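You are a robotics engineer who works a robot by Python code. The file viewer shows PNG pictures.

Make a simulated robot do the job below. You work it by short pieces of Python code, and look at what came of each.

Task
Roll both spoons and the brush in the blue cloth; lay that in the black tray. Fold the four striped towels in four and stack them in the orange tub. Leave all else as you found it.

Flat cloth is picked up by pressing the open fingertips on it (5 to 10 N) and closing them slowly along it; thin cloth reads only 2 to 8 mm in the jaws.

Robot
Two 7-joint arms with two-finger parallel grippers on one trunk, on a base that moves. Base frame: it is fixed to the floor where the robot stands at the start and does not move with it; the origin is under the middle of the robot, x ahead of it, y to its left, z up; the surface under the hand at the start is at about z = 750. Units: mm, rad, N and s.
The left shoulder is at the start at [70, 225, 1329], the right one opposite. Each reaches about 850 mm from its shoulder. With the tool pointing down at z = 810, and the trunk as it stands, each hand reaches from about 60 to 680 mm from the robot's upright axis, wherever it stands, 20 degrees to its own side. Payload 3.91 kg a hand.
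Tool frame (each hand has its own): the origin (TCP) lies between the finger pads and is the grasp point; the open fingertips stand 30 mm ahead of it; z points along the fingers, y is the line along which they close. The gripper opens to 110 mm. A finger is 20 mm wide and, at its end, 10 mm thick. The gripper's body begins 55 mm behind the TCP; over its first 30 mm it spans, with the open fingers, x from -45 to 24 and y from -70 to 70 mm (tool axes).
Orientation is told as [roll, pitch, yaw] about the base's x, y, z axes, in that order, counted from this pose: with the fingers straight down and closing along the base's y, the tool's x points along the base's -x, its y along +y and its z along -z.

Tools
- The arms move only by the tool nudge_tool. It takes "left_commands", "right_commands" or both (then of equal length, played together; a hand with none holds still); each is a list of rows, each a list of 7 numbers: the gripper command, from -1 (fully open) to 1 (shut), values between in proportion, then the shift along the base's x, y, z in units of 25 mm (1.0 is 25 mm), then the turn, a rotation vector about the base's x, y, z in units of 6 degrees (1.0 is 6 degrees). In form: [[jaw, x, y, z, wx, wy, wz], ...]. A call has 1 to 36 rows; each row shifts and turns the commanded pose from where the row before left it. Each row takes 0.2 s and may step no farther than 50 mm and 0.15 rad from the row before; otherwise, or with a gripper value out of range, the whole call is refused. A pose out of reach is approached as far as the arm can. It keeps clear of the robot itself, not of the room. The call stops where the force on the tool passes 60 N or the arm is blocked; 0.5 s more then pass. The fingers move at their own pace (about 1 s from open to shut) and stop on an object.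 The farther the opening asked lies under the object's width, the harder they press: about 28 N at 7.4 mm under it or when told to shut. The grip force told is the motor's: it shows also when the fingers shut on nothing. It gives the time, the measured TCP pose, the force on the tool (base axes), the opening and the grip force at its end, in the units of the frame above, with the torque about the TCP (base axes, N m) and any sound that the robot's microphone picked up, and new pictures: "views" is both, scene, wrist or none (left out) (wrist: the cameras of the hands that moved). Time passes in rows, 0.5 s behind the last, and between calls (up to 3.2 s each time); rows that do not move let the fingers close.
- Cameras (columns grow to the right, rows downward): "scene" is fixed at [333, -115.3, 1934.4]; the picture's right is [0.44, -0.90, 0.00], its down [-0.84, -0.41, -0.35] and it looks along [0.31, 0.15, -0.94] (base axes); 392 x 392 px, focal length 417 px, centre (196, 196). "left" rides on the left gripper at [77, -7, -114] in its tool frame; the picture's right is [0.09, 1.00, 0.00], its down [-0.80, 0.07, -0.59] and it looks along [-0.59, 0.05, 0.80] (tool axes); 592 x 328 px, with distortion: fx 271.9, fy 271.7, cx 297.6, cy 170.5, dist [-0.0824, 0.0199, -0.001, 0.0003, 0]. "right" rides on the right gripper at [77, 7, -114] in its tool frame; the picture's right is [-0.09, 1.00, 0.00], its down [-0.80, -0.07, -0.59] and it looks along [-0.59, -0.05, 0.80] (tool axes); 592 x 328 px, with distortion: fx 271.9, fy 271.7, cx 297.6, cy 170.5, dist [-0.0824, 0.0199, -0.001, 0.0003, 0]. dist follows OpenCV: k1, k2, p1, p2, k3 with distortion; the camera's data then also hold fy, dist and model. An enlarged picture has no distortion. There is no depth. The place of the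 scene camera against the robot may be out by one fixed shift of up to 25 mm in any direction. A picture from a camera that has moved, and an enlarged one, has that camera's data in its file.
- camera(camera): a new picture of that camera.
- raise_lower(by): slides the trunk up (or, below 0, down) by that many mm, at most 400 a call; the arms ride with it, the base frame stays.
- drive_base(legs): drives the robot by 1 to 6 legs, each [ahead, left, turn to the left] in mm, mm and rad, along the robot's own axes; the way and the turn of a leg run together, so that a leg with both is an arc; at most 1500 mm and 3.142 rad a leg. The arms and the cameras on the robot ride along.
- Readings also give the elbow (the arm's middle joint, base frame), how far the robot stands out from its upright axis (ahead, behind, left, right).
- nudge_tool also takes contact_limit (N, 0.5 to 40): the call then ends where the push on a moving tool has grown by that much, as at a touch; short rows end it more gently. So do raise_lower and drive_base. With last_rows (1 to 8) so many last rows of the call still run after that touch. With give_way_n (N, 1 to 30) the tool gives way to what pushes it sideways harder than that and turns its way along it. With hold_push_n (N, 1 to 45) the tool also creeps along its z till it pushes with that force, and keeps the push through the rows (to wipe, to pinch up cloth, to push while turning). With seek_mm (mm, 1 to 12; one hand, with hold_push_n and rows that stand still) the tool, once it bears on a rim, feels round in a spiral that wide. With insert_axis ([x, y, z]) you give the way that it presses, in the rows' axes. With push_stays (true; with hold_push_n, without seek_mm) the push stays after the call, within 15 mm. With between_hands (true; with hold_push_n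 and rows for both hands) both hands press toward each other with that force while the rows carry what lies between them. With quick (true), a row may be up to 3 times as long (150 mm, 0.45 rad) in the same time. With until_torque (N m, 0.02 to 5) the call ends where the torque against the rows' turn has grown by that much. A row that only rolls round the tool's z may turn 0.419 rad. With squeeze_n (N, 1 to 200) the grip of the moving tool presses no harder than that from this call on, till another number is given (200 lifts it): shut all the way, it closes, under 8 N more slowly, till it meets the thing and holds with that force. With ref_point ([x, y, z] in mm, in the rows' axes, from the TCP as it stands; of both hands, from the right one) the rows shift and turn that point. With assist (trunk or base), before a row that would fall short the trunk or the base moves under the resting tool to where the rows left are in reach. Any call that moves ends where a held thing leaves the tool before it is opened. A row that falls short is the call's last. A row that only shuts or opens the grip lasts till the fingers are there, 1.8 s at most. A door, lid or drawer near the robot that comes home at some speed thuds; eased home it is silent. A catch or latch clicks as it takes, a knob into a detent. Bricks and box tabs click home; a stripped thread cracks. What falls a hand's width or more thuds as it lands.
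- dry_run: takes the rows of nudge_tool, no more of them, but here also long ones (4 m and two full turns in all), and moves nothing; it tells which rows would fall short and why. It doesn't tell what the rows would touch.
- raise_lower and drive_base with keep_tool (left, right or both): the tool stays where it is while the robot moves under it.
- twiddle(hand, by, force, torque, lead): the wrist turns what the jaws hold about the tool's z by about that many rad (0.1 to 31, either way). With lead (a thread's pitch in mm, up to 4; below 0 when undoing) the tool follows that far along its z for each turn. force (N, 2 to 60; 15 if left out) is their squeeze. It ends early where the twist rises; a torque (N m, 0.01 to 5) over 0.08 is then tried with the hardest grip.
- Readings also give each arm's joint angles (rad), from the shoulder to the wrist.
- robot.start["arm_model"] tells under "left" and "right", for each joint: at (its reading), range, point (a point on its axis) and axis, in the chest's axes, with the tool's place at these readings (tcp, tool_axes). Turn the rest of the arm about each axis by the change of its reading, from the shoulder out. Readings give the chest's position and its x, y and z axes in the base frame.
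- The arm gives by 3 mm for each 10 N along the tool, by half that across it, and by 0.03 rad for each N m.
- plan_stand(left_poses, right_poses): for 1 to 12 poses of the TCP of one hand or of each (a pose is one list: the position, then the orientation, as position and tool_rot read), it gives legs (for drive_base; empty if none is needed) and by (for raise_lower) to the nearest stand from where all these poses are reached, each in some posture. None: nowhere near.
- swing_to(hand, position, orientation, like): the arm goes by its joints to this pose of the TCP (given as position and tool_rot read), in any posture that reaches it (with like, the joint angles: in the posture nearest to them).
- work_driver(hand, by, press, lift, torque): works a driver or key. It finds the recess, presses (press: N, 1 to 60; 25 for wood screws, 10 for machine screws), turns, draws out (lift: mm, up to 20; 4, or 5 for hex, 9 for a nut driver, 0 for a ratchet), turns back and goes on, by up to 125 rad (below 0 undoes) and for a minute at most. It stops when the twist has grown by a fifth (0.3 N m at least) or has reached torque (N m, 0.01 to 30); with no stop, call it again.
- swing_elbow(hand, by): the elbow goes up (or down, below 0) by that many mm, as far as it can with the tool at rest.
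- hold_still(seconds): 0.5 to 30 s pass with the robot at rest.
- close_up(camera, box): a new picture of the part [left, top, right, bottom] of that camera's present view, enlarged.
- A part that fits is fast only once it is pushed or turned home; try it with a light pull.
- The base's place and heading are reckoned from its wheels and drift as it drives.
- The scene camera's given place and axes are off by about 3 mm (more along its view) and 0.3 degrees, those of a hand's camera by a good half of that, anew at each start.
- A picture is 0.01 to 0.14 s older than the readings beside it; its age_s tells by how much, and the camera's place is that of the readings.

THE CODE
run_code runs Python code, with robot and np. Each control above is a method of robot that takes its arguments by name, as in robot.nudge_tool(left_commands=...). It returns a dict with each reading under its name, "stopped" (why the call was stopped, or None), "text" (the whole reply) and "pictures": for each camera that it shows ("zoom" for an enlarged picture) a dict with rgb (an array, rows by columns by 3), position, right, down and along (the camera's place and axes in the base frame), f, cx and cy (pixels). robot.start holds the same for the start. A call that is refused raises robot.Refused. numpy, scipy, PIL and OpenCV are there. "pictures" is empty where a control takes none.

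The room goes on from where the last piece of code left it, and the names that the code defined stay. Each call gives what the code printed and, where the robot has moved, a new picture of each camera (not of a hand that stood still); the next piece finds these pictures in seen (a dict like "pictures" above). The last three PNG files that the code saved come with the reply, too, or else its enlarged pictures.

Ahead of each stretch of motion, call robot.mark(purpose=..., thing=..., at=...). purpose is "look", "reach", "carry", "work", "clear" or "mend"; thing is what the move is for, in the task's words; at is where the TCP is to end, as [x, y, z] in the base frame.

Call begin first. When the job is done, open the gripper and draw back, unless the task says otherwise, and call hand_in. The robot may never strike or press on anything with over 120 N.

Request:
begin()

```text
The code runs in /workdir/runs/start0.
time: 0.0
left_position: [478.4, 181.5, 1398.2]
left_tool_rot: [0.002, 0.002, -0.002]
left_ft_force: [0.0, 0.0, 0.0]
left_torque: [0.0, 0.0, 0.0]
left_gripper_width: 110.0
left_grip_force: 0.0
left_joint angles: [2.81, 0.18, -2.546, 1.419, -1.464, 1.239, 2.215]
left_elbow: [182.0, 268.0, 1605.0]
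right_position: [474.0, -189.5, 1324.5]
right_tool_rot: [0.0, 0.0, 0.0]
right_ft_force: [0.0, 0.0, 0.0]
right_torque: [0.0, 0.0, 0.0]
right_gripper_width: 110.0
right_grip_force: 0.1
right_joint angles: [2.709, 0.417, -2.379, 1.658, -1.354, 0.963, 2.485]
right_elbow: [201.0, -334.0, 1577.0]
trunk travel left (down, up): [-824.0, 116.0]
robot x, y, heading: [-0.5, -5.4, -0.001]
stands out: [530.0, 260.0, 340.0, 410.0]
chest position: [5.0, -0.3, 1329.1]
chest axes: [[1.0, 0.0, -0.0038], [0.0, 1.0, 0.0002], [0.0038, -0.0002, 1.0]]
at 0 s; pictures: scene, right, left
```

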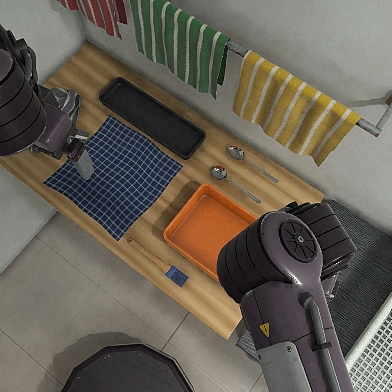

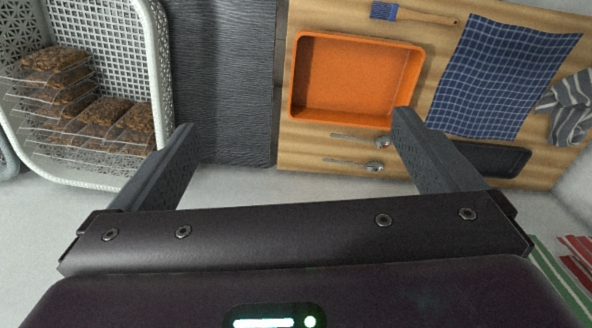

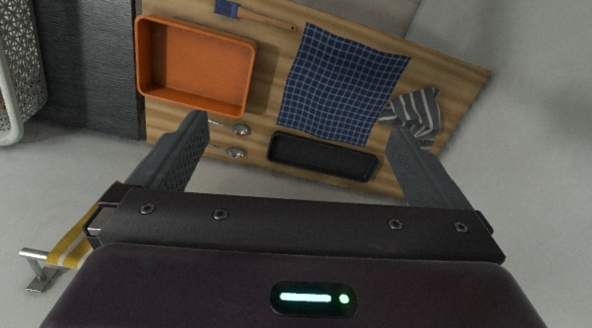

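```python
import os
print(os.getcwd(), os.listdir('.'))
s=robot.start
print(s.keys())
for k,p in s['pictures'].items():
    print(k,{a:(b if a!='rgb' else b.shape) for a,b in p.items()})
print(s['arm_model'])
from PIL import Image
def save(p,name,scale=1):
    im=Image.fromarray(p['rgb'] if isinstance(p,dict) else p)
    if scale!=1: im=im.resize((int(im.width*scale),int(im.height*scale)),Image.LANCZOS)
    im.save(name)
save(s['pictures']['scene'],'a.png',3)
save(s['pictures']['left'],'b.png',2)
save(s['pictures']['right'],'c.png',2)
```

```text
/workdir/runs/start0 ['now.json', '.link', '.new', '.mark', '.shown', 'printed.txt', 'pics']
dict_keys(['stopped', 'text', 'time', 'left_position', 'left_tool_rot', 'left_ft_force', 'left_torque', 'left_gripper_width', 'left_grip_force', 'left_joint angles', 'left_elbow', 'right_position', 'right_tool_rot', 'right_ft_force', 'right_torque', 'right_gripper_width', 'right_grip_force', 'right_joint angles', 'right_elbow', 'trunk travel left (down, up)', 'robot x, y, heading', 'stands out', 'chest position', 'chest axes', 'pictures', 'arm_model'])
scene {'position': array([ 333. , -115.3, 1934.4]), 'right': array([ 0.4387, -0.8986,  0.    ]), 'down': array([-0.8424, -0.4113, -0.3482]), 'along': array([ 0.3129,  0.1527, -0.9374]), 'f': 417.3, 'cx': 196.0, 'cy': 196.0, 'age_s': 0.05, 'rgb': (392, 392, 3)}
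right {'position': array([ 397.4, -182.3, 1438.3]), 'right': array([ 0.0889,  0.9961, -0.0016]), 'down': array([ 0.801 , -0.0706,  0.5944]), 'along': array([ 0.5919, -0.0541, -0.8042]), 'f': 271.9, 'cx': 297.6, 'cy': 170.5, 'fy': 271.7, 'dist': array([-0.0824,  0.0199, -0.001 ,  0.0003,  0.    ]), 'model': 'radial', 'age_s': 0.048, 'rgb': (328, 592, 3)}
left {'position': array([ 401.6,  174.8, 1512.8]), 'right': array([-8.530e-02,  9.964e-01, -2.000e-04]), 'down': array([0.8014, 0.0687, 0.5941]), 'along': array([ 0.592 ,  0.0506, -0.8044]), 'f': 271.9, 'cx': 297.6, 'cy': 170.5, 'fy': 271.7, 'dist': array([-0.0824,  0.0199, -0.001 ,  0.0003,  0.    ]), 'model': 'radial', 'age_s': 0.038, 'rgb': (328, 592, 3)}
{'left': {'at': [2.80981, 0.17942, -2.54661, 1.41965, -1.46346, 1.23849, 2.21535], 'range': [[-1.15192, 2.96706], [-0.40143, 2.56563], [-2.56563, 2.56563], [0.03491, 2.51327], [-1.46608, 1.46608], [-2.00713, 2.00713], [-3.00197, 3.00197]], 'point': [[65.0, 155.3, 0.4], [65.0, 225.3, 0.4], [93.5, 241.4, 84.2], [176.4, 267.9, 276.4], [423.8, 125.4, 286.8], [466.7, 182.0, 262.7], [467.1, 182.0, 207.7]], 'axis': [[0.0, -1.0, 0.0002], [-0.9467, 0.0001, 0.3222], [-0.3171, -0.1787, -0.9314], [0.4829, 0.8148, -0.3207], [-0.1905, -0.2597, -0.9467], [-0.7981, 0.6025, -0.0047], [-0.0064, -0.0007, 1.0]], 'slides': [False, False, False, False, False, False, False], 'tcp': [467.9, 182.1, 72.7], 'tool_axes': [[-1.0, 0.0021, -0.0064], [0.0021, 1.0, 0.0007], [0.0064, 0.0007, -1.0]]}, 'right': {'at': [2.7084, 0.41783, -2.37801, 1.65841, -1.35385, 0.96255, 2.48465], 'range': [[-1.15192, 2.96706], [-0.40143, 2.56563], [-2.56563, 2.56563], [0.03491, 2.51327], [-1.46608, 1.46608], [-2.00713, 2.00713], [-3.00197, 3.00197]], 'point': [[65.0, -154.7, 0.5], [65.0, -224.7, 0.5], [99.3, -261.2,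 75.3], [194.6, -333.7, 248.9], [413.7, -151.2, 231.6], [462.7, -188.8, 189.1], [463.1, -188.8, 134.1]], 'axis': [[0.0, -1.0, 0.0002], [0.9092, -0.0001, -0.4163], [0.3805, -0.4056, 0.8311], [-0.5066, 0.6604, 0.5542], [0.4468, -0.3487, 0.8239], [0.611, 0.7916, 0.0037], [0.0067, -0.0005, -1.0]], 'slides': [False, False, False, False, False, False, False], 'tcp': [464.0, -188.9, -0.9], 'tool_axes': [[-1.0, 0.0005, -0.0067], [0.0005, 1.0, -0.0005], [0.0067, -0.0005, -1.0]]}}
at 0 s; pictures: a.png, b.png, c.png
```

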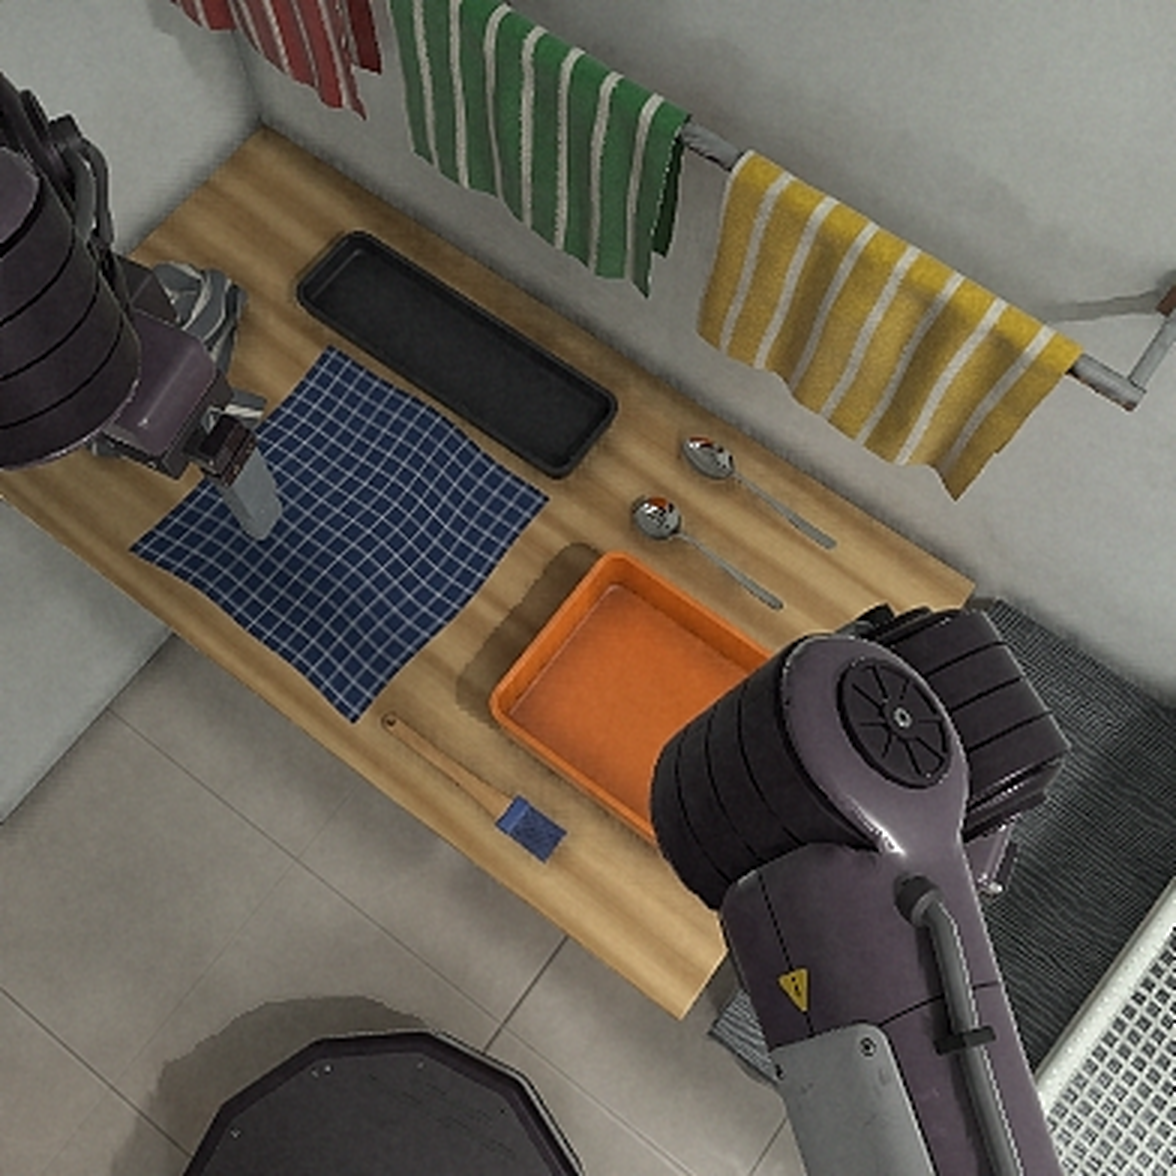

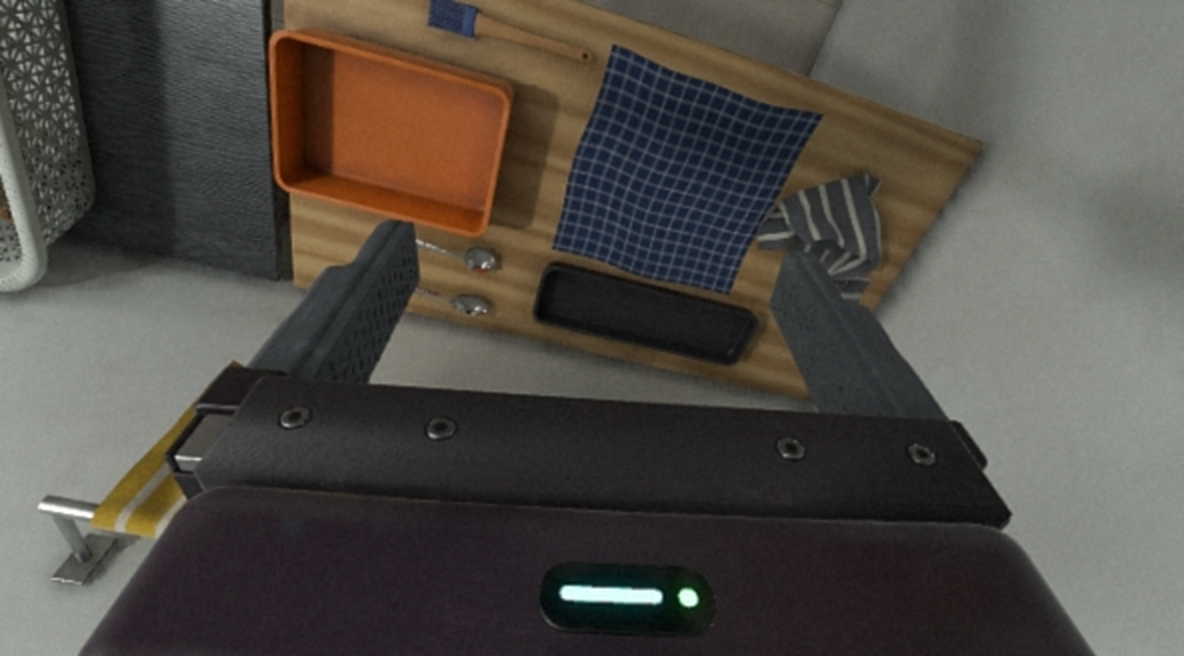

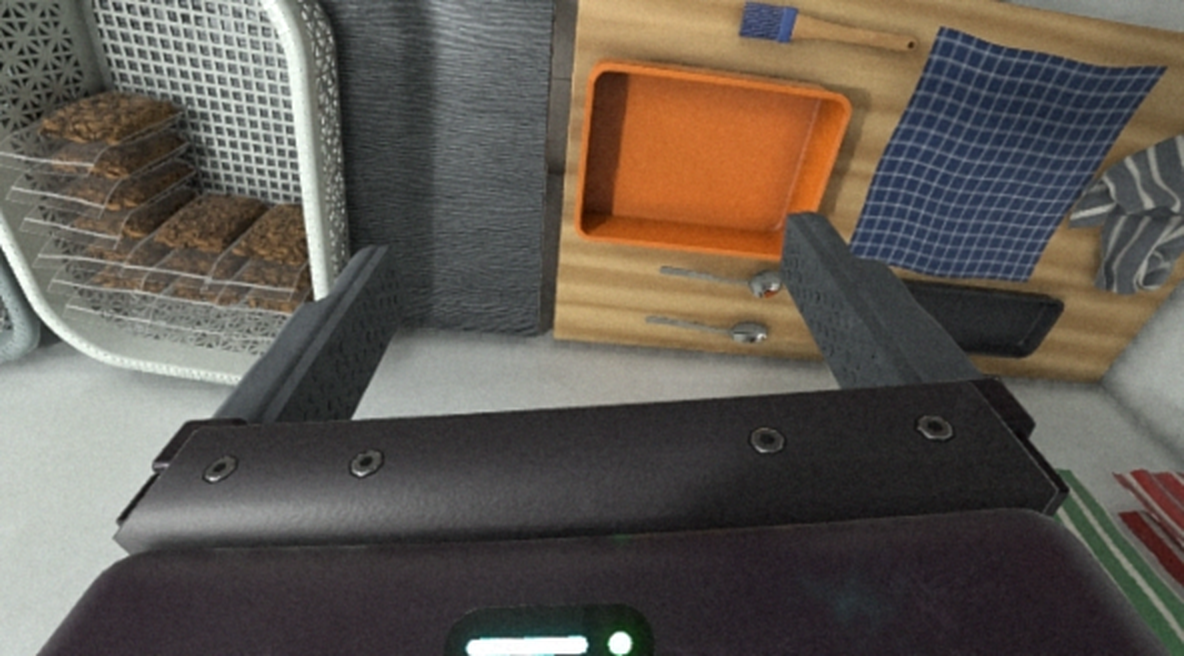

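```python
import cv2
from PIL import ImageDraw
def ray(p,u,v):
    fx=p['f']; fy=p.get('fy',fx)
    if 'dist' in p and p['dist'] is not None and np.any(p['dist']):
        K=np.array([[fx,0,p['cx']],[0,fy,p['cy']],[0,0,1.]])
        xy=cv2.undistortPoints(np.array([[[u,v]]],float),K,np.array(p['dist'],float))[0,0]
    else: xy=((u-p['cx'])/fx,(v-p['cy'])/fy)
    d=np.array(p['along'])+xy[0]*np.array(p['right'])+xy[1]*np.array(p['down'])
    return np.array(p['position'],float),d/np.linalg.norm(d)
def onz(p,u,v,z):
    o,d=ray(p,u,v); return o+d*(z-o[2])/d[2]
def onx(p,u,v,x):
    o,d=ray(p,u,v); return o+d*(x-o[0])/d[0]
def tri(*obs):
    A=np.zeros((3,3));b=np.zeros(3);rs=[]
    for p,u,v in obs:
        o,d=ray(p,u,v);M=np.eye(3)-np.outer(d,d);A+=M;b+=M@o;rs.append((o,M))
    X=np.linalg.solve(A,b)
    return X.round(1),[round(float(np.linalg.norm(M@(X-o))),1) for o,M in rs]
def proj(p,P):
    P=np.asarray(P,float);q=P-np.array(p['position'])
    z=q@np.array(p['along']);x=q@np.array(p['right'])/z;y=q@np.array(p['down'])/z
    bad=(z<=0)
    if 'dist' in p and p['dist'] is not None:
        k1,k2,p1,p2,k3=p['dist'];r2=x*x+y*y;f=1+k1*r2+k2*r2**2+k3*r2**3
        x,y=x*f+2*p1*x*y+p2*(r2+2*x*x),y*f+p1*(r2+2*y*y)+2*p2*x*y
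    u=p['f']*x+p['cx'];v=p.get('fy',p['f'])*y+p['cy']
    return np.stack([np.where(bad,-1e4,u),np.where(bad,-1e4,v)],-1)
def ortho(p,z=750,xr=(250,900),yr=(-350,850),s=1.0,name=None,grid=50,gain=1.0):
    # picture: up = +x, left = +y
    xs=np.arange(xr[1],xr[0],-1/s);ys=np.arange(yr[1],yr[0],-1/s)
    X,Y=np.meshgrid(xs,ys,indexing='ij')
    uv=proj(p,np.stack([X,Y,np.full_like(X,z)],-1)).astype(np.float32)
    im=cv2.remap(p['rgb'],uv[...,0]-0.5,uv[...,1]-0.5,cv2.INTER_CUBIC)
    if gain!=1: im=np.clip(im*gain,0,255).astype(np.uint8)
    I=Image.fromarray(im).convert('RGB');D=ImageDraw.Draw(I,'RGBA')
    if grid:
        for x in range(int(np.ceil(xr[0]/grid)*grid),int(xr[1])+1,grid):
            r=(xr[1]-x)*s;D.line([(0,r),(I.width,r)],fill=(255,255,255,60));D.text((2,r),str(x),fill=(255,255,0,255))
        for y in range(int(np.ceil(yr[0]/grid)*grid),int(yr[1])+1,grid):
            c=(yr[1]-y)*s;D.line([(c,0),(c,I.height)],fill=(255,255,255,60));D.text((c+2,2),str(y),fill=(255,255,0,255))
    if name:I.save(name)
    return I
P0=s['pictures']
ortho(P0['scene'],name='a.png');ortho(P0['left'],name='b.png');ortho(P0['right'],name='c.png')
```

```text
at 0 s; pictures: a.png, b.png, c.png
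```

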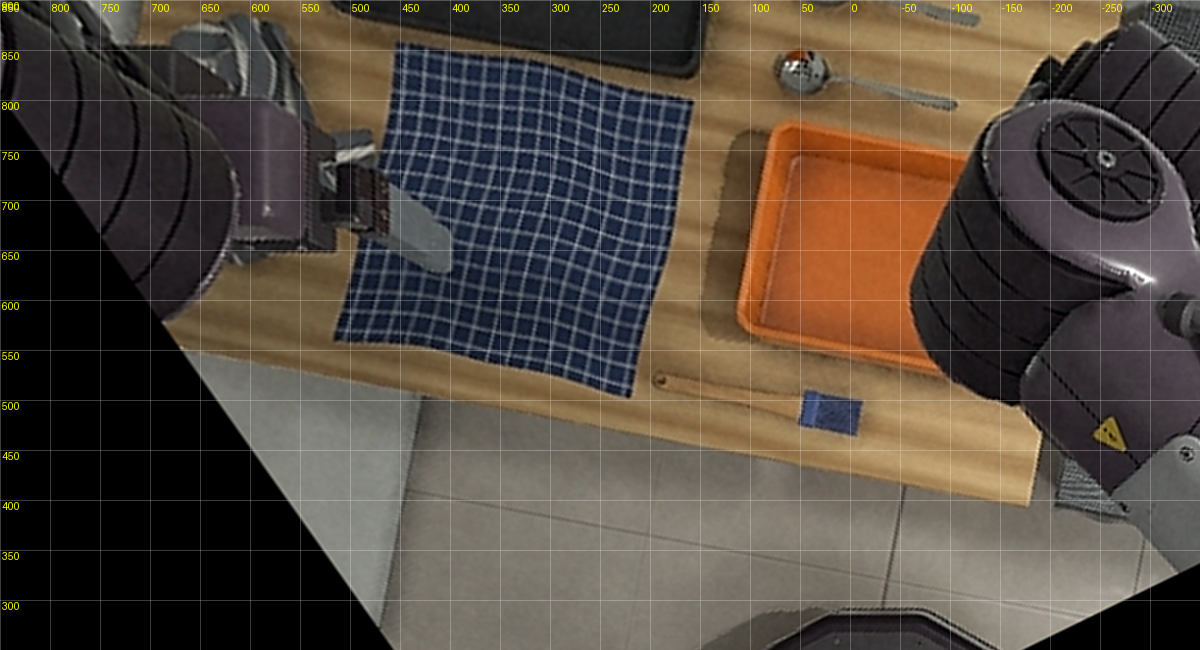

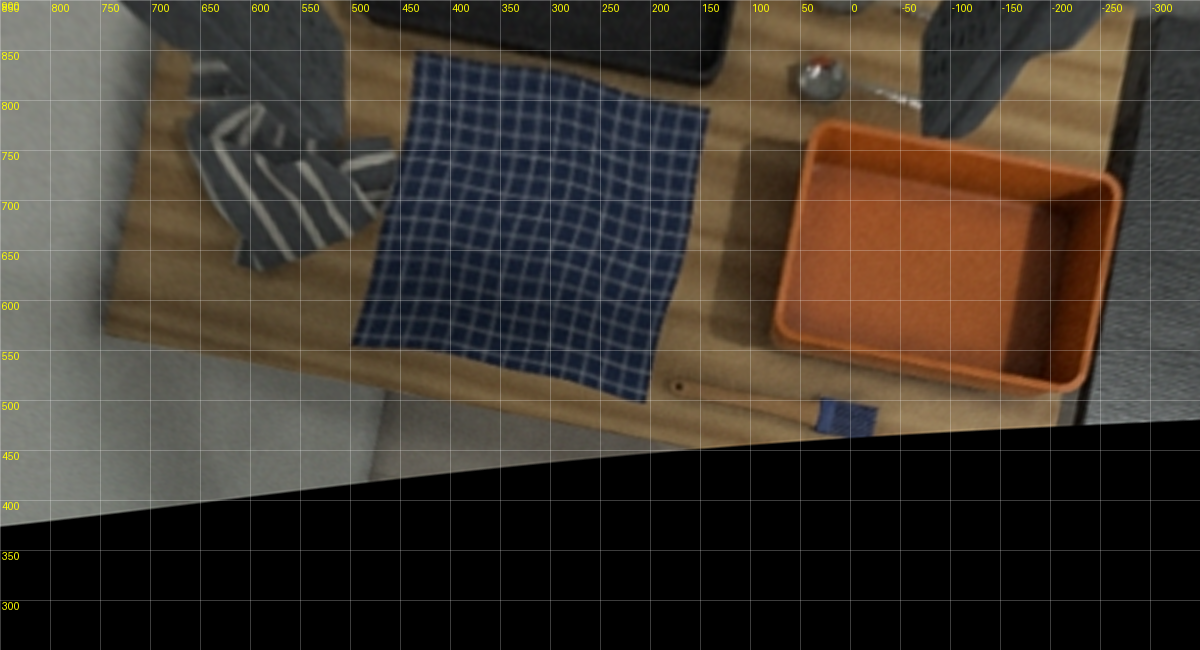

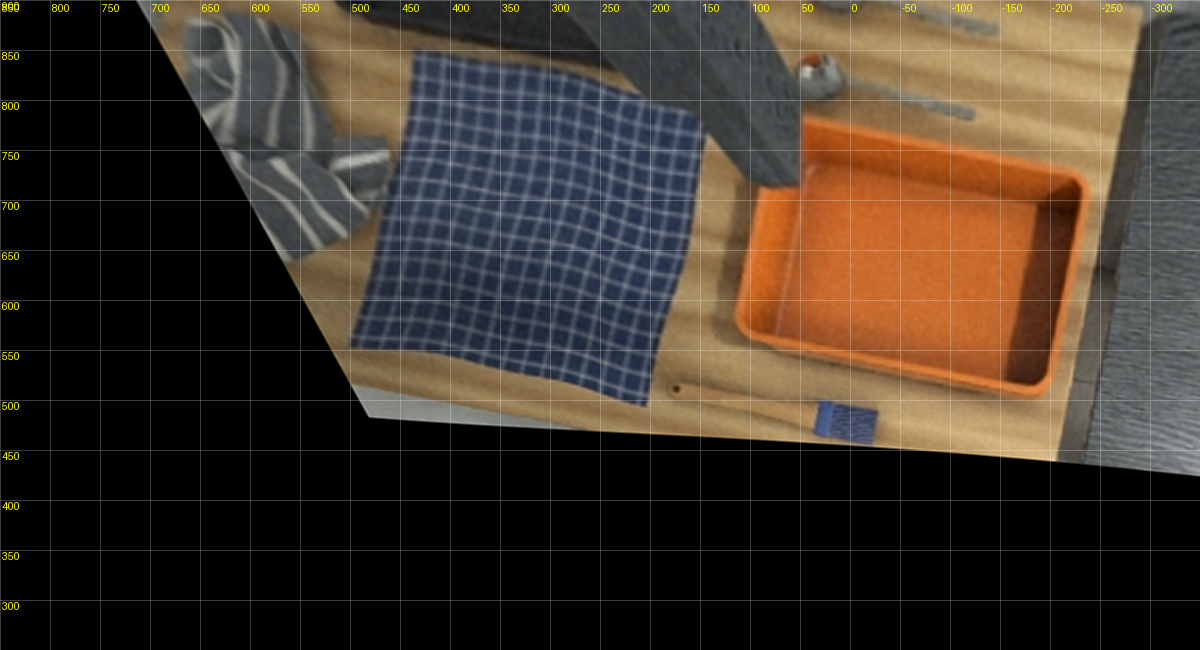

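```python
Z={}
def zoom(cam,box,name=None):
    r=robot.close_up(camera=cam,box=list(map(int,box)))
    p=r['pictures']['zoom']
    if name: save(p,name)
    return p
p=zoom('scene',[0,0,196,196],'a.png');print({a:(b if a!='rgb' else b.shape) for a,b in p.items()})
Z['s1']=p
Z['s2']=zoom('scene',[196,0,392,196],'b.png')
Z['s3']=zoom('scene',[100,140,260,300],'c.png')
```

```text
{'position': array([ 333. , -115.3, 1934.4]), 'right': array([ 0.4387, -0.8986,  0.    ]), 'down': array([-0.8424, -0.4113, -0.3482]), 'along': array([ 0.3129,  0.1527, -0.9374]), 'f': 834.6, 'cx': 392.0, 'cy': 392.0, 'age_s': 0.05, 'rgb': (392, 392, 3)}
at 0 s; pictures: a.png, b.png, c.png
```

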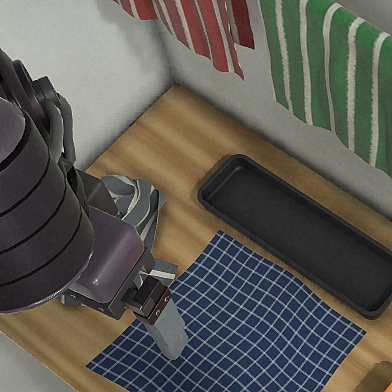

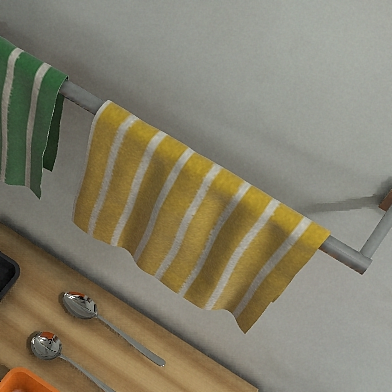

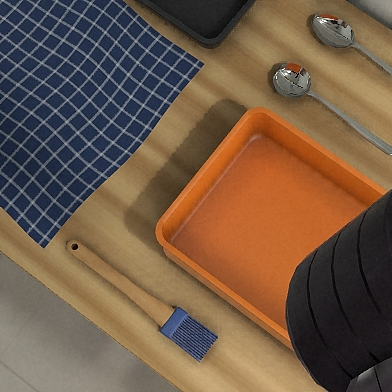

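```python
Z['l1']=zoom('left',[120,0,420,190],'a.png')
Z['r1']=zoom('right',[270,0,592,200],'b.png')
Z['l2']=zoom('left',[0,160,160,310],'c.png')
for k in ['l1','r1','l2']: print(Z[k]['rgb'].shape,Z[k]['f'])
```

```text
(328, 592, 3) 443.5
(328, 592, 3) 409.9
(328, 592, 3) 543.8
at 0 s; pictures: a.png, b.png, c.png
```

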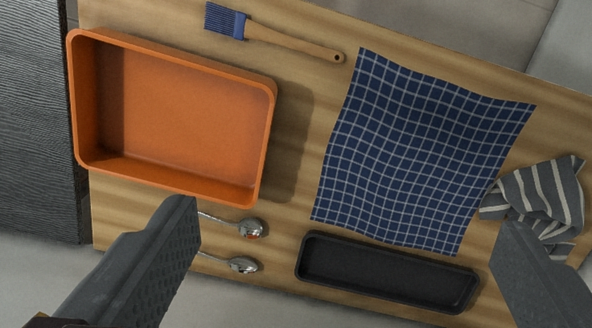

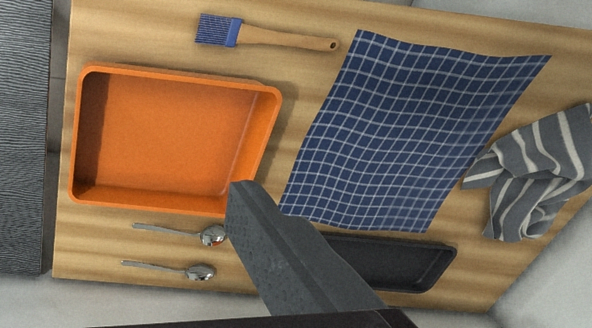

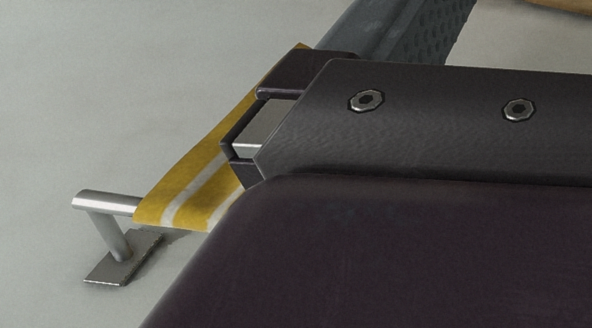

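```python
L,R=Z['l1'],Z['r1']
pts={'cloth_nr':((361,47.5),(358,29.5),(352/3+0.7,722/3)),
'cloth_nl':((536,105),(551.5,56),(130/3,549/3)),
'cloth_fl':((457,255),(425.5,232),(329/3,346/3)),
'cloth_fr':((310.5,219.5),(278.5,212.5),(549/3,498/3)),
'brush_hole':((337,58),(332.5,45.5),(391/3,720/3))}
S=P0['scene']
for k,(a,b,c) in pts.items():
    X,e=tri((L,*a),(R,*b)); print(k,X,e,onz(L,*a,752).round(1),onz(R,*b,752).round(1),onz(S,*c,752).round(1))
# rail end
print(tri((Z['l2'],73,202),(Z['s2'],366,266)))
print(tri((Z['l2'],133,218),(Z['s2'],329,233)))
print(tri((Z['l2'],302,43),(Z['s2'],245,333)))
print('table corners', [onz(S,u/3,v/3,750).round() for u,v in [(263,128),(975,583),(682,1019)]], onz(P0['left'],982/2,142/2,750).round(), onz(R,53,277,750).round(),onz(R,489,314,750).round())
```

```text
cloth_nr [495.8 206.6 746.5] [1.6, 1.6] [496.7 206.3 752. ] [493.4 203.5 752. ] [503.8 220.2 752. ]
cloth_nl [553.2 496.3 755. ] [0.3, 0.3] [554.1 497.5 752. ] [553.5 499.2 752. ] [561.  515.4 752. ]
cloth_fl [848.7 438.1 747.2] [1.9, 1.9] [843.6 436.3 752. ] [847.8 434.3 752. ] [856.2 452.9 752. ]
cloth_fr [780.6 142.3 761.2] [4.4, 4.4] [790.2 141.4 752. ] [780.7 146.1 752. ] [799.3 157.2 752. ]
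brush_hole [512.  171.3 754.3] [1.6, 1.6] [513.9 171.3 752. ] [510.8 172.5 752. ] [521.2 189.  752. ]
(array([ 806.6, -254.2, 1261. ]), [7.0, 7.0])
(array([ 820.8, -213.4, 1264.6]), [8.4, 8.4])
(array([ 811.4, -196.7, 1051.5]), [6.1, 6.1])
table corners [array([1077.,  671.,  750.]), array([ 905., -271.,  750.]), array([ 396., -178.,  750.])] [565. 742. 750.] [ 893. -291.  750.] [1079.  661.  750.]
at 0 s; pictures: none, as the robot has not moved
```

```python
from scipy.optimize import least_squares
from scipy.spatial.transform import Rotation as Rot
obs=[]
for k,(a,b,c) in pts.items():
    X=(onz(L,*a,752)+onz(R,*b,752))/2
    if k=='cloth_fr': X=onz(L,*a,752)
    obs.append((X,c))
obs.append((onz(R,53,277,750),(975/3,583/3)))
def res(d):
    q=dict(S);q['position']=S['position']+d
    r=[(proj(q,X)-np.array(c))*3 for X,c in obs]
    r=np.concatenate(r)
    e=[]
    for a,b in [((73,202),(366,266)),((133,218),(329,233)),((302,43),(245,333))]:
        q2=dict(Z['s2']);q2['position']=S['position']+d
        e.append(tri((Z['l2'],*a),(q2,*b))[1][0])
    return np.r_[r,e]
o=least_squares(res,np.zeros(3),diff_step=1e-2,x_scale=10);print(o.x,o.fun.round(1))
def res2(d):
    q=dict(S);q['position']=S['position']+d
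    return np.concatenate([(proj(q,X)-np.array(c))*3 for X,c in obs])
o=least_squares(res2,np.zeros(3));print(o.x,o.fun.round(1));SOFF=o.x.copy()
print(res(SOFF)[-3:])
```

```text
[ -9.28410094 -17.20734614   0.07587781] [-1.3 -1.3  1.1 -1.8 -0.2  1.  -1.1 -0.7  0.3 -0.4  1.2  3.5  0.3  0.9
  0.9]
[ -9.32158284 -17.22810546   0.07994591] [-1.3 -1.3  1.1 -1.8 -0.2  0.9 -1.1 -0.7  0.3 -0.4  1.2  3.5]
[0.4 0.9 0.9]
at 0 s; pictures: none, as the robot has not moved
```

```python
def fix(p):
    q=dict(p)
    if abs(p['position'][2]-1934.4)<1: q['position']=np.array(p['position'])+SOFF
    return q
Sf=fix(S)
A=onz(Sf,682/3,1019/3,750);B=onz(P0['left'],491,71,750);C=onz(Sf,975/3,583/3,750);D=onz(Sf,263/3,128/3,750)
print(A,B,C,D)
print(np.degrees(np.arctan2((B-A)[0],(B-A)[1])),np.degrees(np.arctan2((D-C)[0],(D-C)[1])),np.degrees(np.arctan2(-(C-A)[1],(C-A)[0])))
TH=np.radians(-10.9)
RT=Rot.from_euler('z',TH).as_matrix(); OT=np.array([A[0],A[1],0])
def T2B(p): return np.asarray(p,float)@RT.T+OT
def B2T(p): return (np.asarray(p,float)-OT)@RT
def camT(p):
    q=dict(fix(p));q['position']=B2T(q['position'])
    for k in('right','down','along'):q[k]=np.array(q[k])@RT
    return q
print([B2T(x).round() for x in(A,B,C,D)])
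ST=camT(S)
ortho(ST,xr=(-100,600),yr=(-100,1050),name='a.png');ortho(camT(L),xr=(-100,600),yr=(-100,1050),name='b.png',gain=1.3);ortho(camT(R),xr=(-100,600),yr=(-100,1050),name='c.png')
l2=camT(Z['l2']);s2=camT(Z['s2']);s1=camT(Z['s1'])
for a,b in [((73,202),(366,266)),((133,218),(329,233)),((302,43),(245,333)),((123,256),(386,200))]: print(tri((l2,*a),(s2,*b)))
print('robot',B2T([0,0,0]))
```

```text
[ 386.21587297 -195.68362539  750.        ] [564.90568831 741.99416546 750.        ] [ 895.51315937 -288.73822733  750.        ] [1067.83166082  653.42622889  750.        ]
10.789281582079276 10.36463641293198 10.354398400896942
[array([  0.,   0., 750.]), array([ -2., 955., 750.]), array([518.,   5., 750.]), array([509., 963., 750.])]
(array([ 434.1,    6.7, 1249.4]), [0.4, 0.4])
(array([ 440.5,   50.6, 1253. ]), [0.9, 0.9])
(array([ 430.1,   64.8, 1031.1]), [0.9, 0.9])
(array([ 505.6,   25.3, 1252.8]), [0.4, 0.4])
robot [-416.25092328  119.12157929    0.        ]
at 0 s; pictures: a.png, b.png, c.png
```

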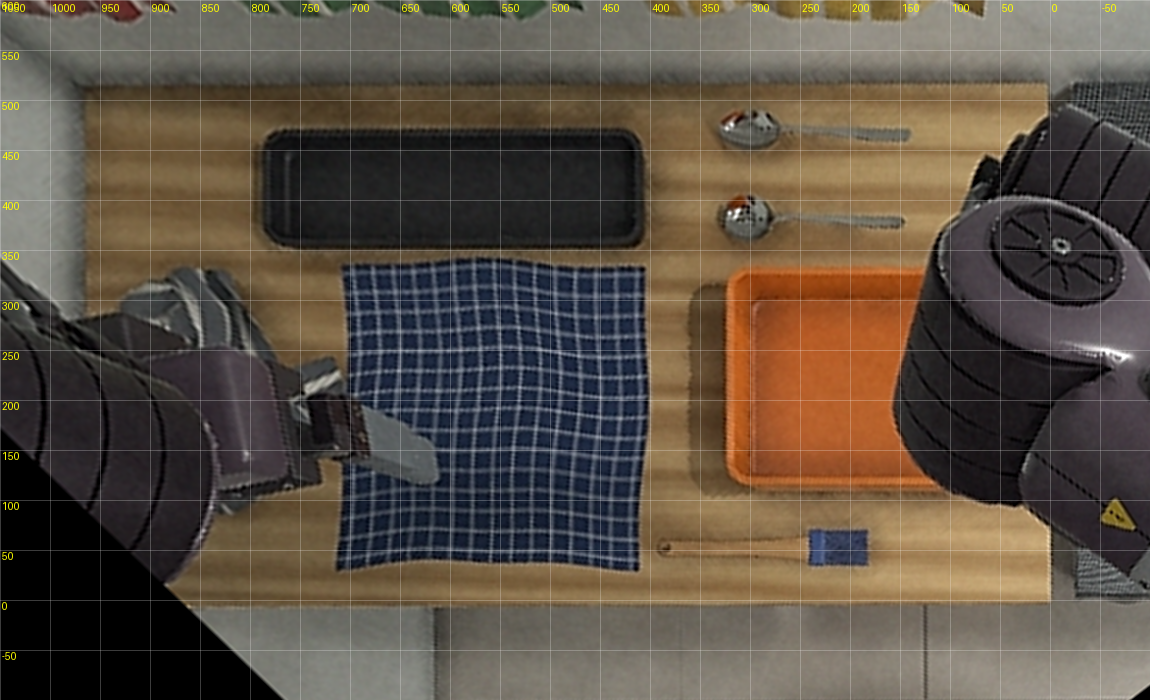

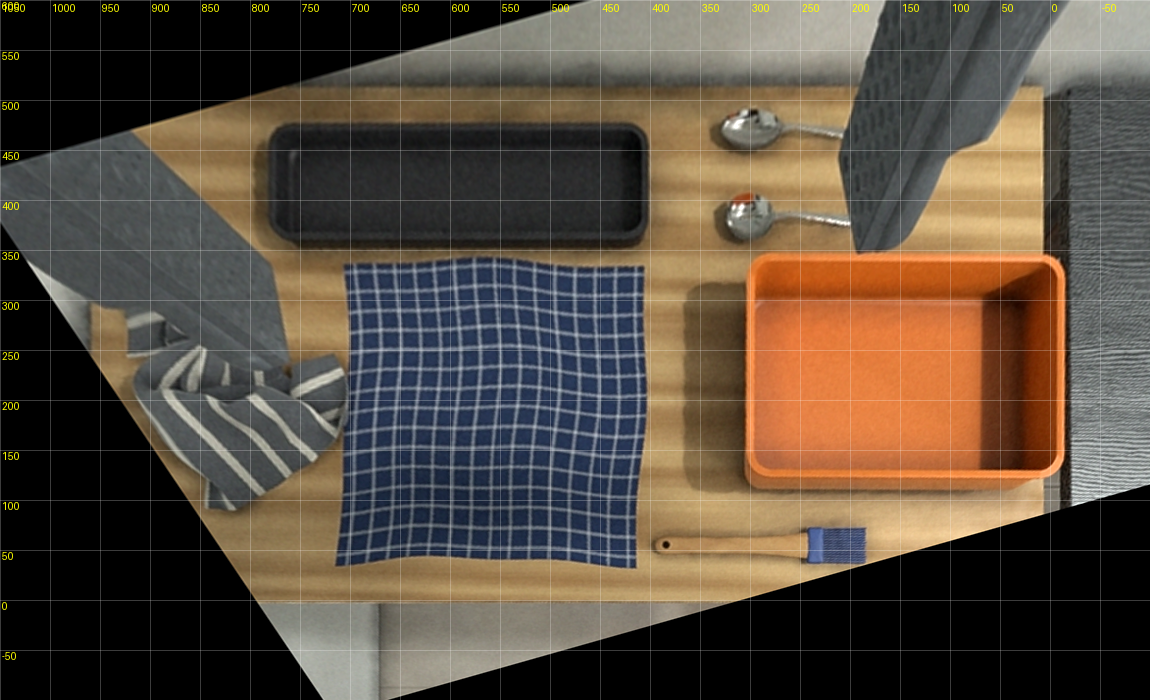

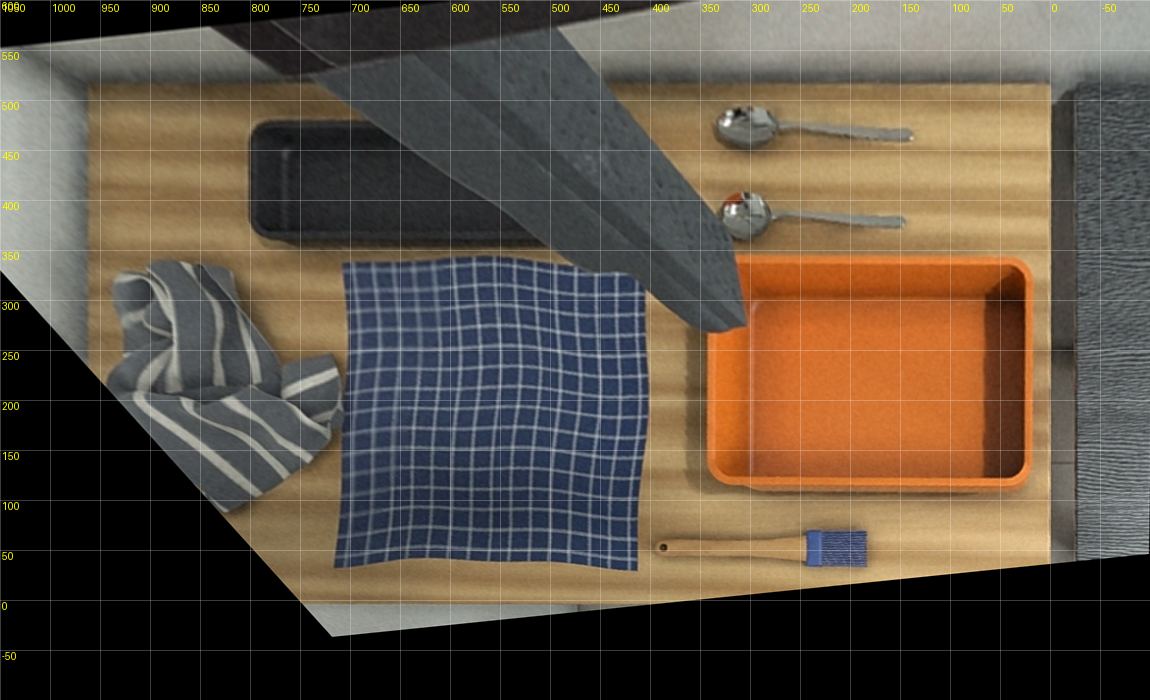

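```python
def orthox(p,x=430,yr=(-50,1100),zr=(950,1320),s=1.0,name=None,grid=50):
    zs=np.arange(zr[1],zr[0],-1/s);ys=np.arange(yr[1],yr[0],-1/s)
    Zz,Y=np.meshgrid(zs,ys,indexing='ij')
    uv=proj(p,np.stack([np.full_like(Y,x),Y,Zz],-1)).astype(np.float32)
    im=cv2.remap(p['rgb'],uv[...,0]-0.5,uv[...,1]-0.5,cv2.INTER_CUBIC)
    I=Image.fromarray(im).convert('RGB');D=ImageDraw.Draw(I,'RGBA')
    if grid:
        for z in range(int(np.ceil(zr[0]/grid)*grid),int(zr[1])+1,grid):
            r=(zr[1]-z)*s;D.line([(0,r),(I.width,r)],fill=(255,255,255,60));D.text((2,r),str(z),fill=(255,255,0,255))
        for y in range(int(np.ceil(yr[0]/grid)*grid),int(yr[1])+1,grid):
            c=(yr[1]-y)*s;D.line([(c,0),(c,I.height)],fill=(255,255,255,60));D.text((c+2,2),str(y),fill=(255,255,0,255))
    if name:I.save(name)
    return I
def stack(ims,name,horiz=False):
    if horiz:
        W=sum(i.width for i in ims);H=max(i.height for i in ims)
    else:
        W=max(i.width for i in ims);H=sum(i.height for i in ims)
    O=Image.new('RGB',(W,H));o=0
    for i in ims:
        O.paste(i,(o,0) if horiz else (0,o));o+=i.width if horiz else i.height
    O.save(name)
r2=camT(zoom('right',[490,200,592,328]))
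stack([orthox(ST),orthox(camT(P0['right']))],'a.png')
ortho(ST,z=0,xr=(-800,400),yr=(-400,1200),s=0.7,grid=100,name='b.png')
save(r2,'c.png',2)
```

```text
at 0 s; pictures: a.png, b.png, c.png
```

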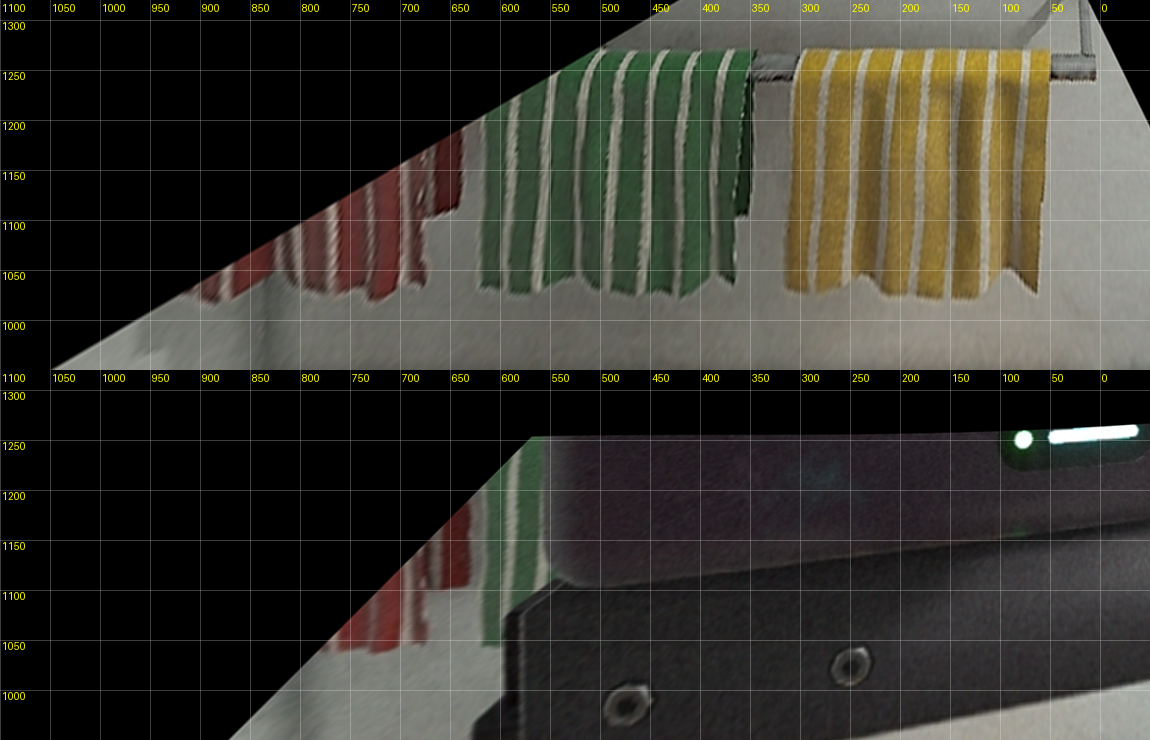

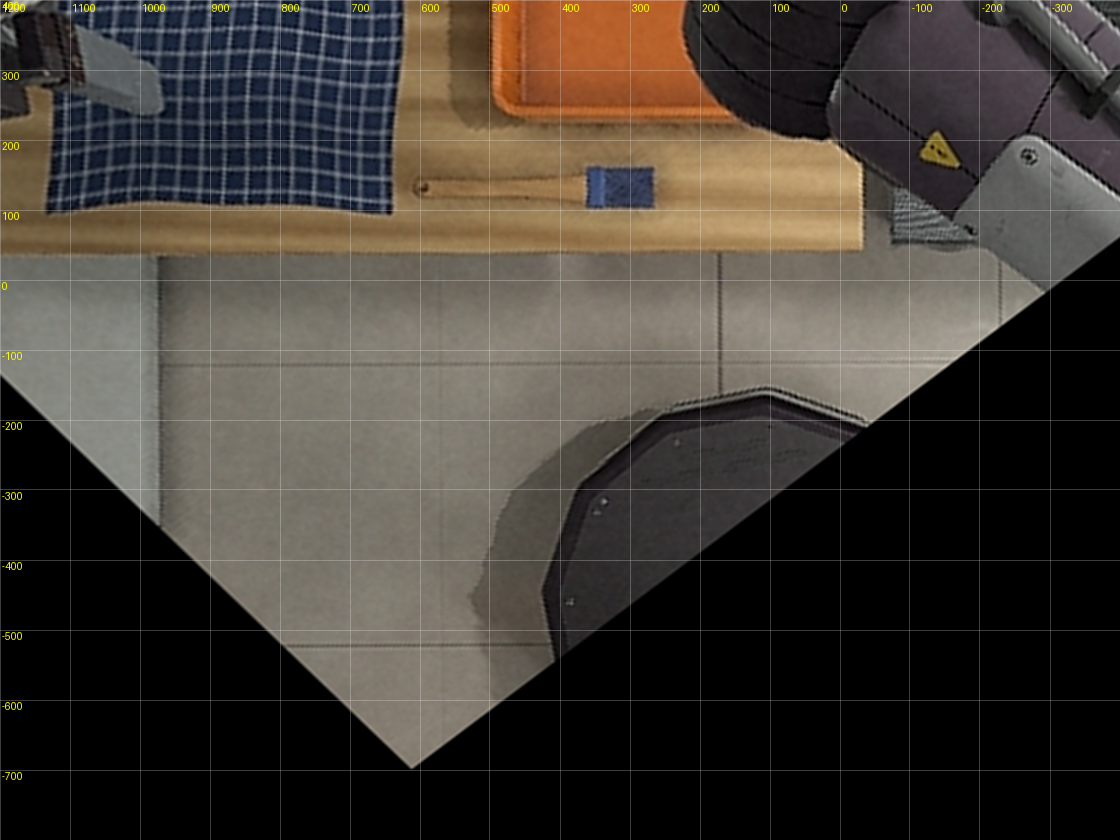

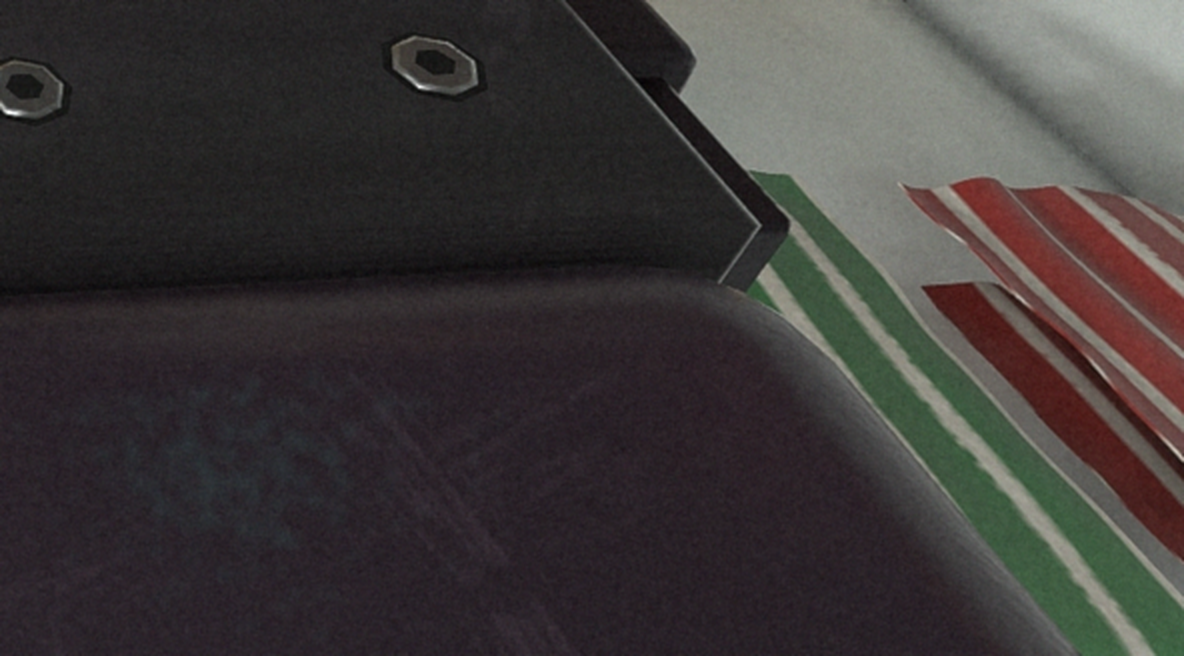

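```python
AM=s['arm_model']
R0=np.diag([-1.,1,-1])
def rpy2R(r): return Rot.from_euler('xyz',r).as_matrix()@R0
def R2rpy(R): return Rot.from_matrix(R@R0.T).as_euler('xyz')
def rod(a,t):
    K=np.array([[0,-a[2],a[1]],[a[2],0,-a[0]],[-a[1],a[0],0]]);return np.eye(3)+np.sin(t)*K+(1-np.cos(t))*K@K
MD={}
for h in('left','right'):
    m=AM[h];ax=np.array(m['axis']);ax/=np.linalg.norm(ax,axis=1)[:,None]
    MD[h]=dict(at=np.array(m['at']),rng=np.array(m['range']),pt=np.array(m['point']),ax=ax,tcp=np.array(m['tcp']),R=Rot.from_matrix(np.array(m['tool_axes']).T).as_matrix())
def fk(h,q,full=False):
    m=MD[h];R=np.eye(3);t=np.zeros(3);P=[];Ax=[]
    for i in range(7):
        P.append(R@m['pt'][i]+t);Ax.append(R@m['ax'][i])
        Ri=rod(m['ax'][i],q[i]-m['at'][i]);ti=m['pt'][i]-Ri@m['pt'][i]
        t=R@ti+t;R=R@Ri
    p=R@m['tcp']+t;Rt=R@m['R']
    return (p,Rt,np.array(P),np.array(Ax)) if full else (p,Rt)
for h in MD:
    p,Rt,P,Ax=fk(h,np.zeros(7),True);print(h,p.round(),Rt.round(2),P.round(),Ax.round(2),sep='\n')
# hand geometry seen by the scene camera
Z['h1']=zoom('scene',[0,50,130,200]);Z['h2']=zoom('scene',[200,180,392,392])
stack([Image.fromarray(Z['h1']['rgb']).resize((700,700)),Image.fromarray(Z['h2']['rgb']).resize((700,700))],'a.png',True)
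```

```text
left
[  68.  225. -850.]
[[-1.  0.  0.]
 [ 0.  1. -0.]
 [-0. -0. -1.]]
[[  65.  155.    0.]
 [  65.  225.    0.]
 [  65.  225.  -90.]
 [  86.  225. -300.]
 [  67.  225. -585.]
 [  67.  225. -660.]
 [  68.  225. -715.]]
[[ 0. -1.  0.]
 [ 1.  0.  0.]
 [-0.  0.  1.]
 [-0. -1.  0.]
 [ 1. -0.  0.]
 [-0. -1.  0.]
 [-0.  0.  1.]]
right
[  68. -225. -849.]
[[-1. -0.  0.]
 [-0.  1. -0.]
 [-0. -0. -1.]]
[[  65. -155.    0.]
 [  65. -225.    1.]
 [  65. -225.  -89.]
 [  86. -225. -299.]
 [  67. -225. -584.]
 [  67. -225. -659.]
 [  68. -225. -714.]]
[[ 0. -1.  0.]
 [-1. -0. -0.]
 [ 0. -0. -1.]
 [ 0. -1.  0.]
 [-1. -0. -0.]
 [ 0. -1.  0.]
 [ 0. -0. -1.]]
at 0 s; pictures: a.png
```

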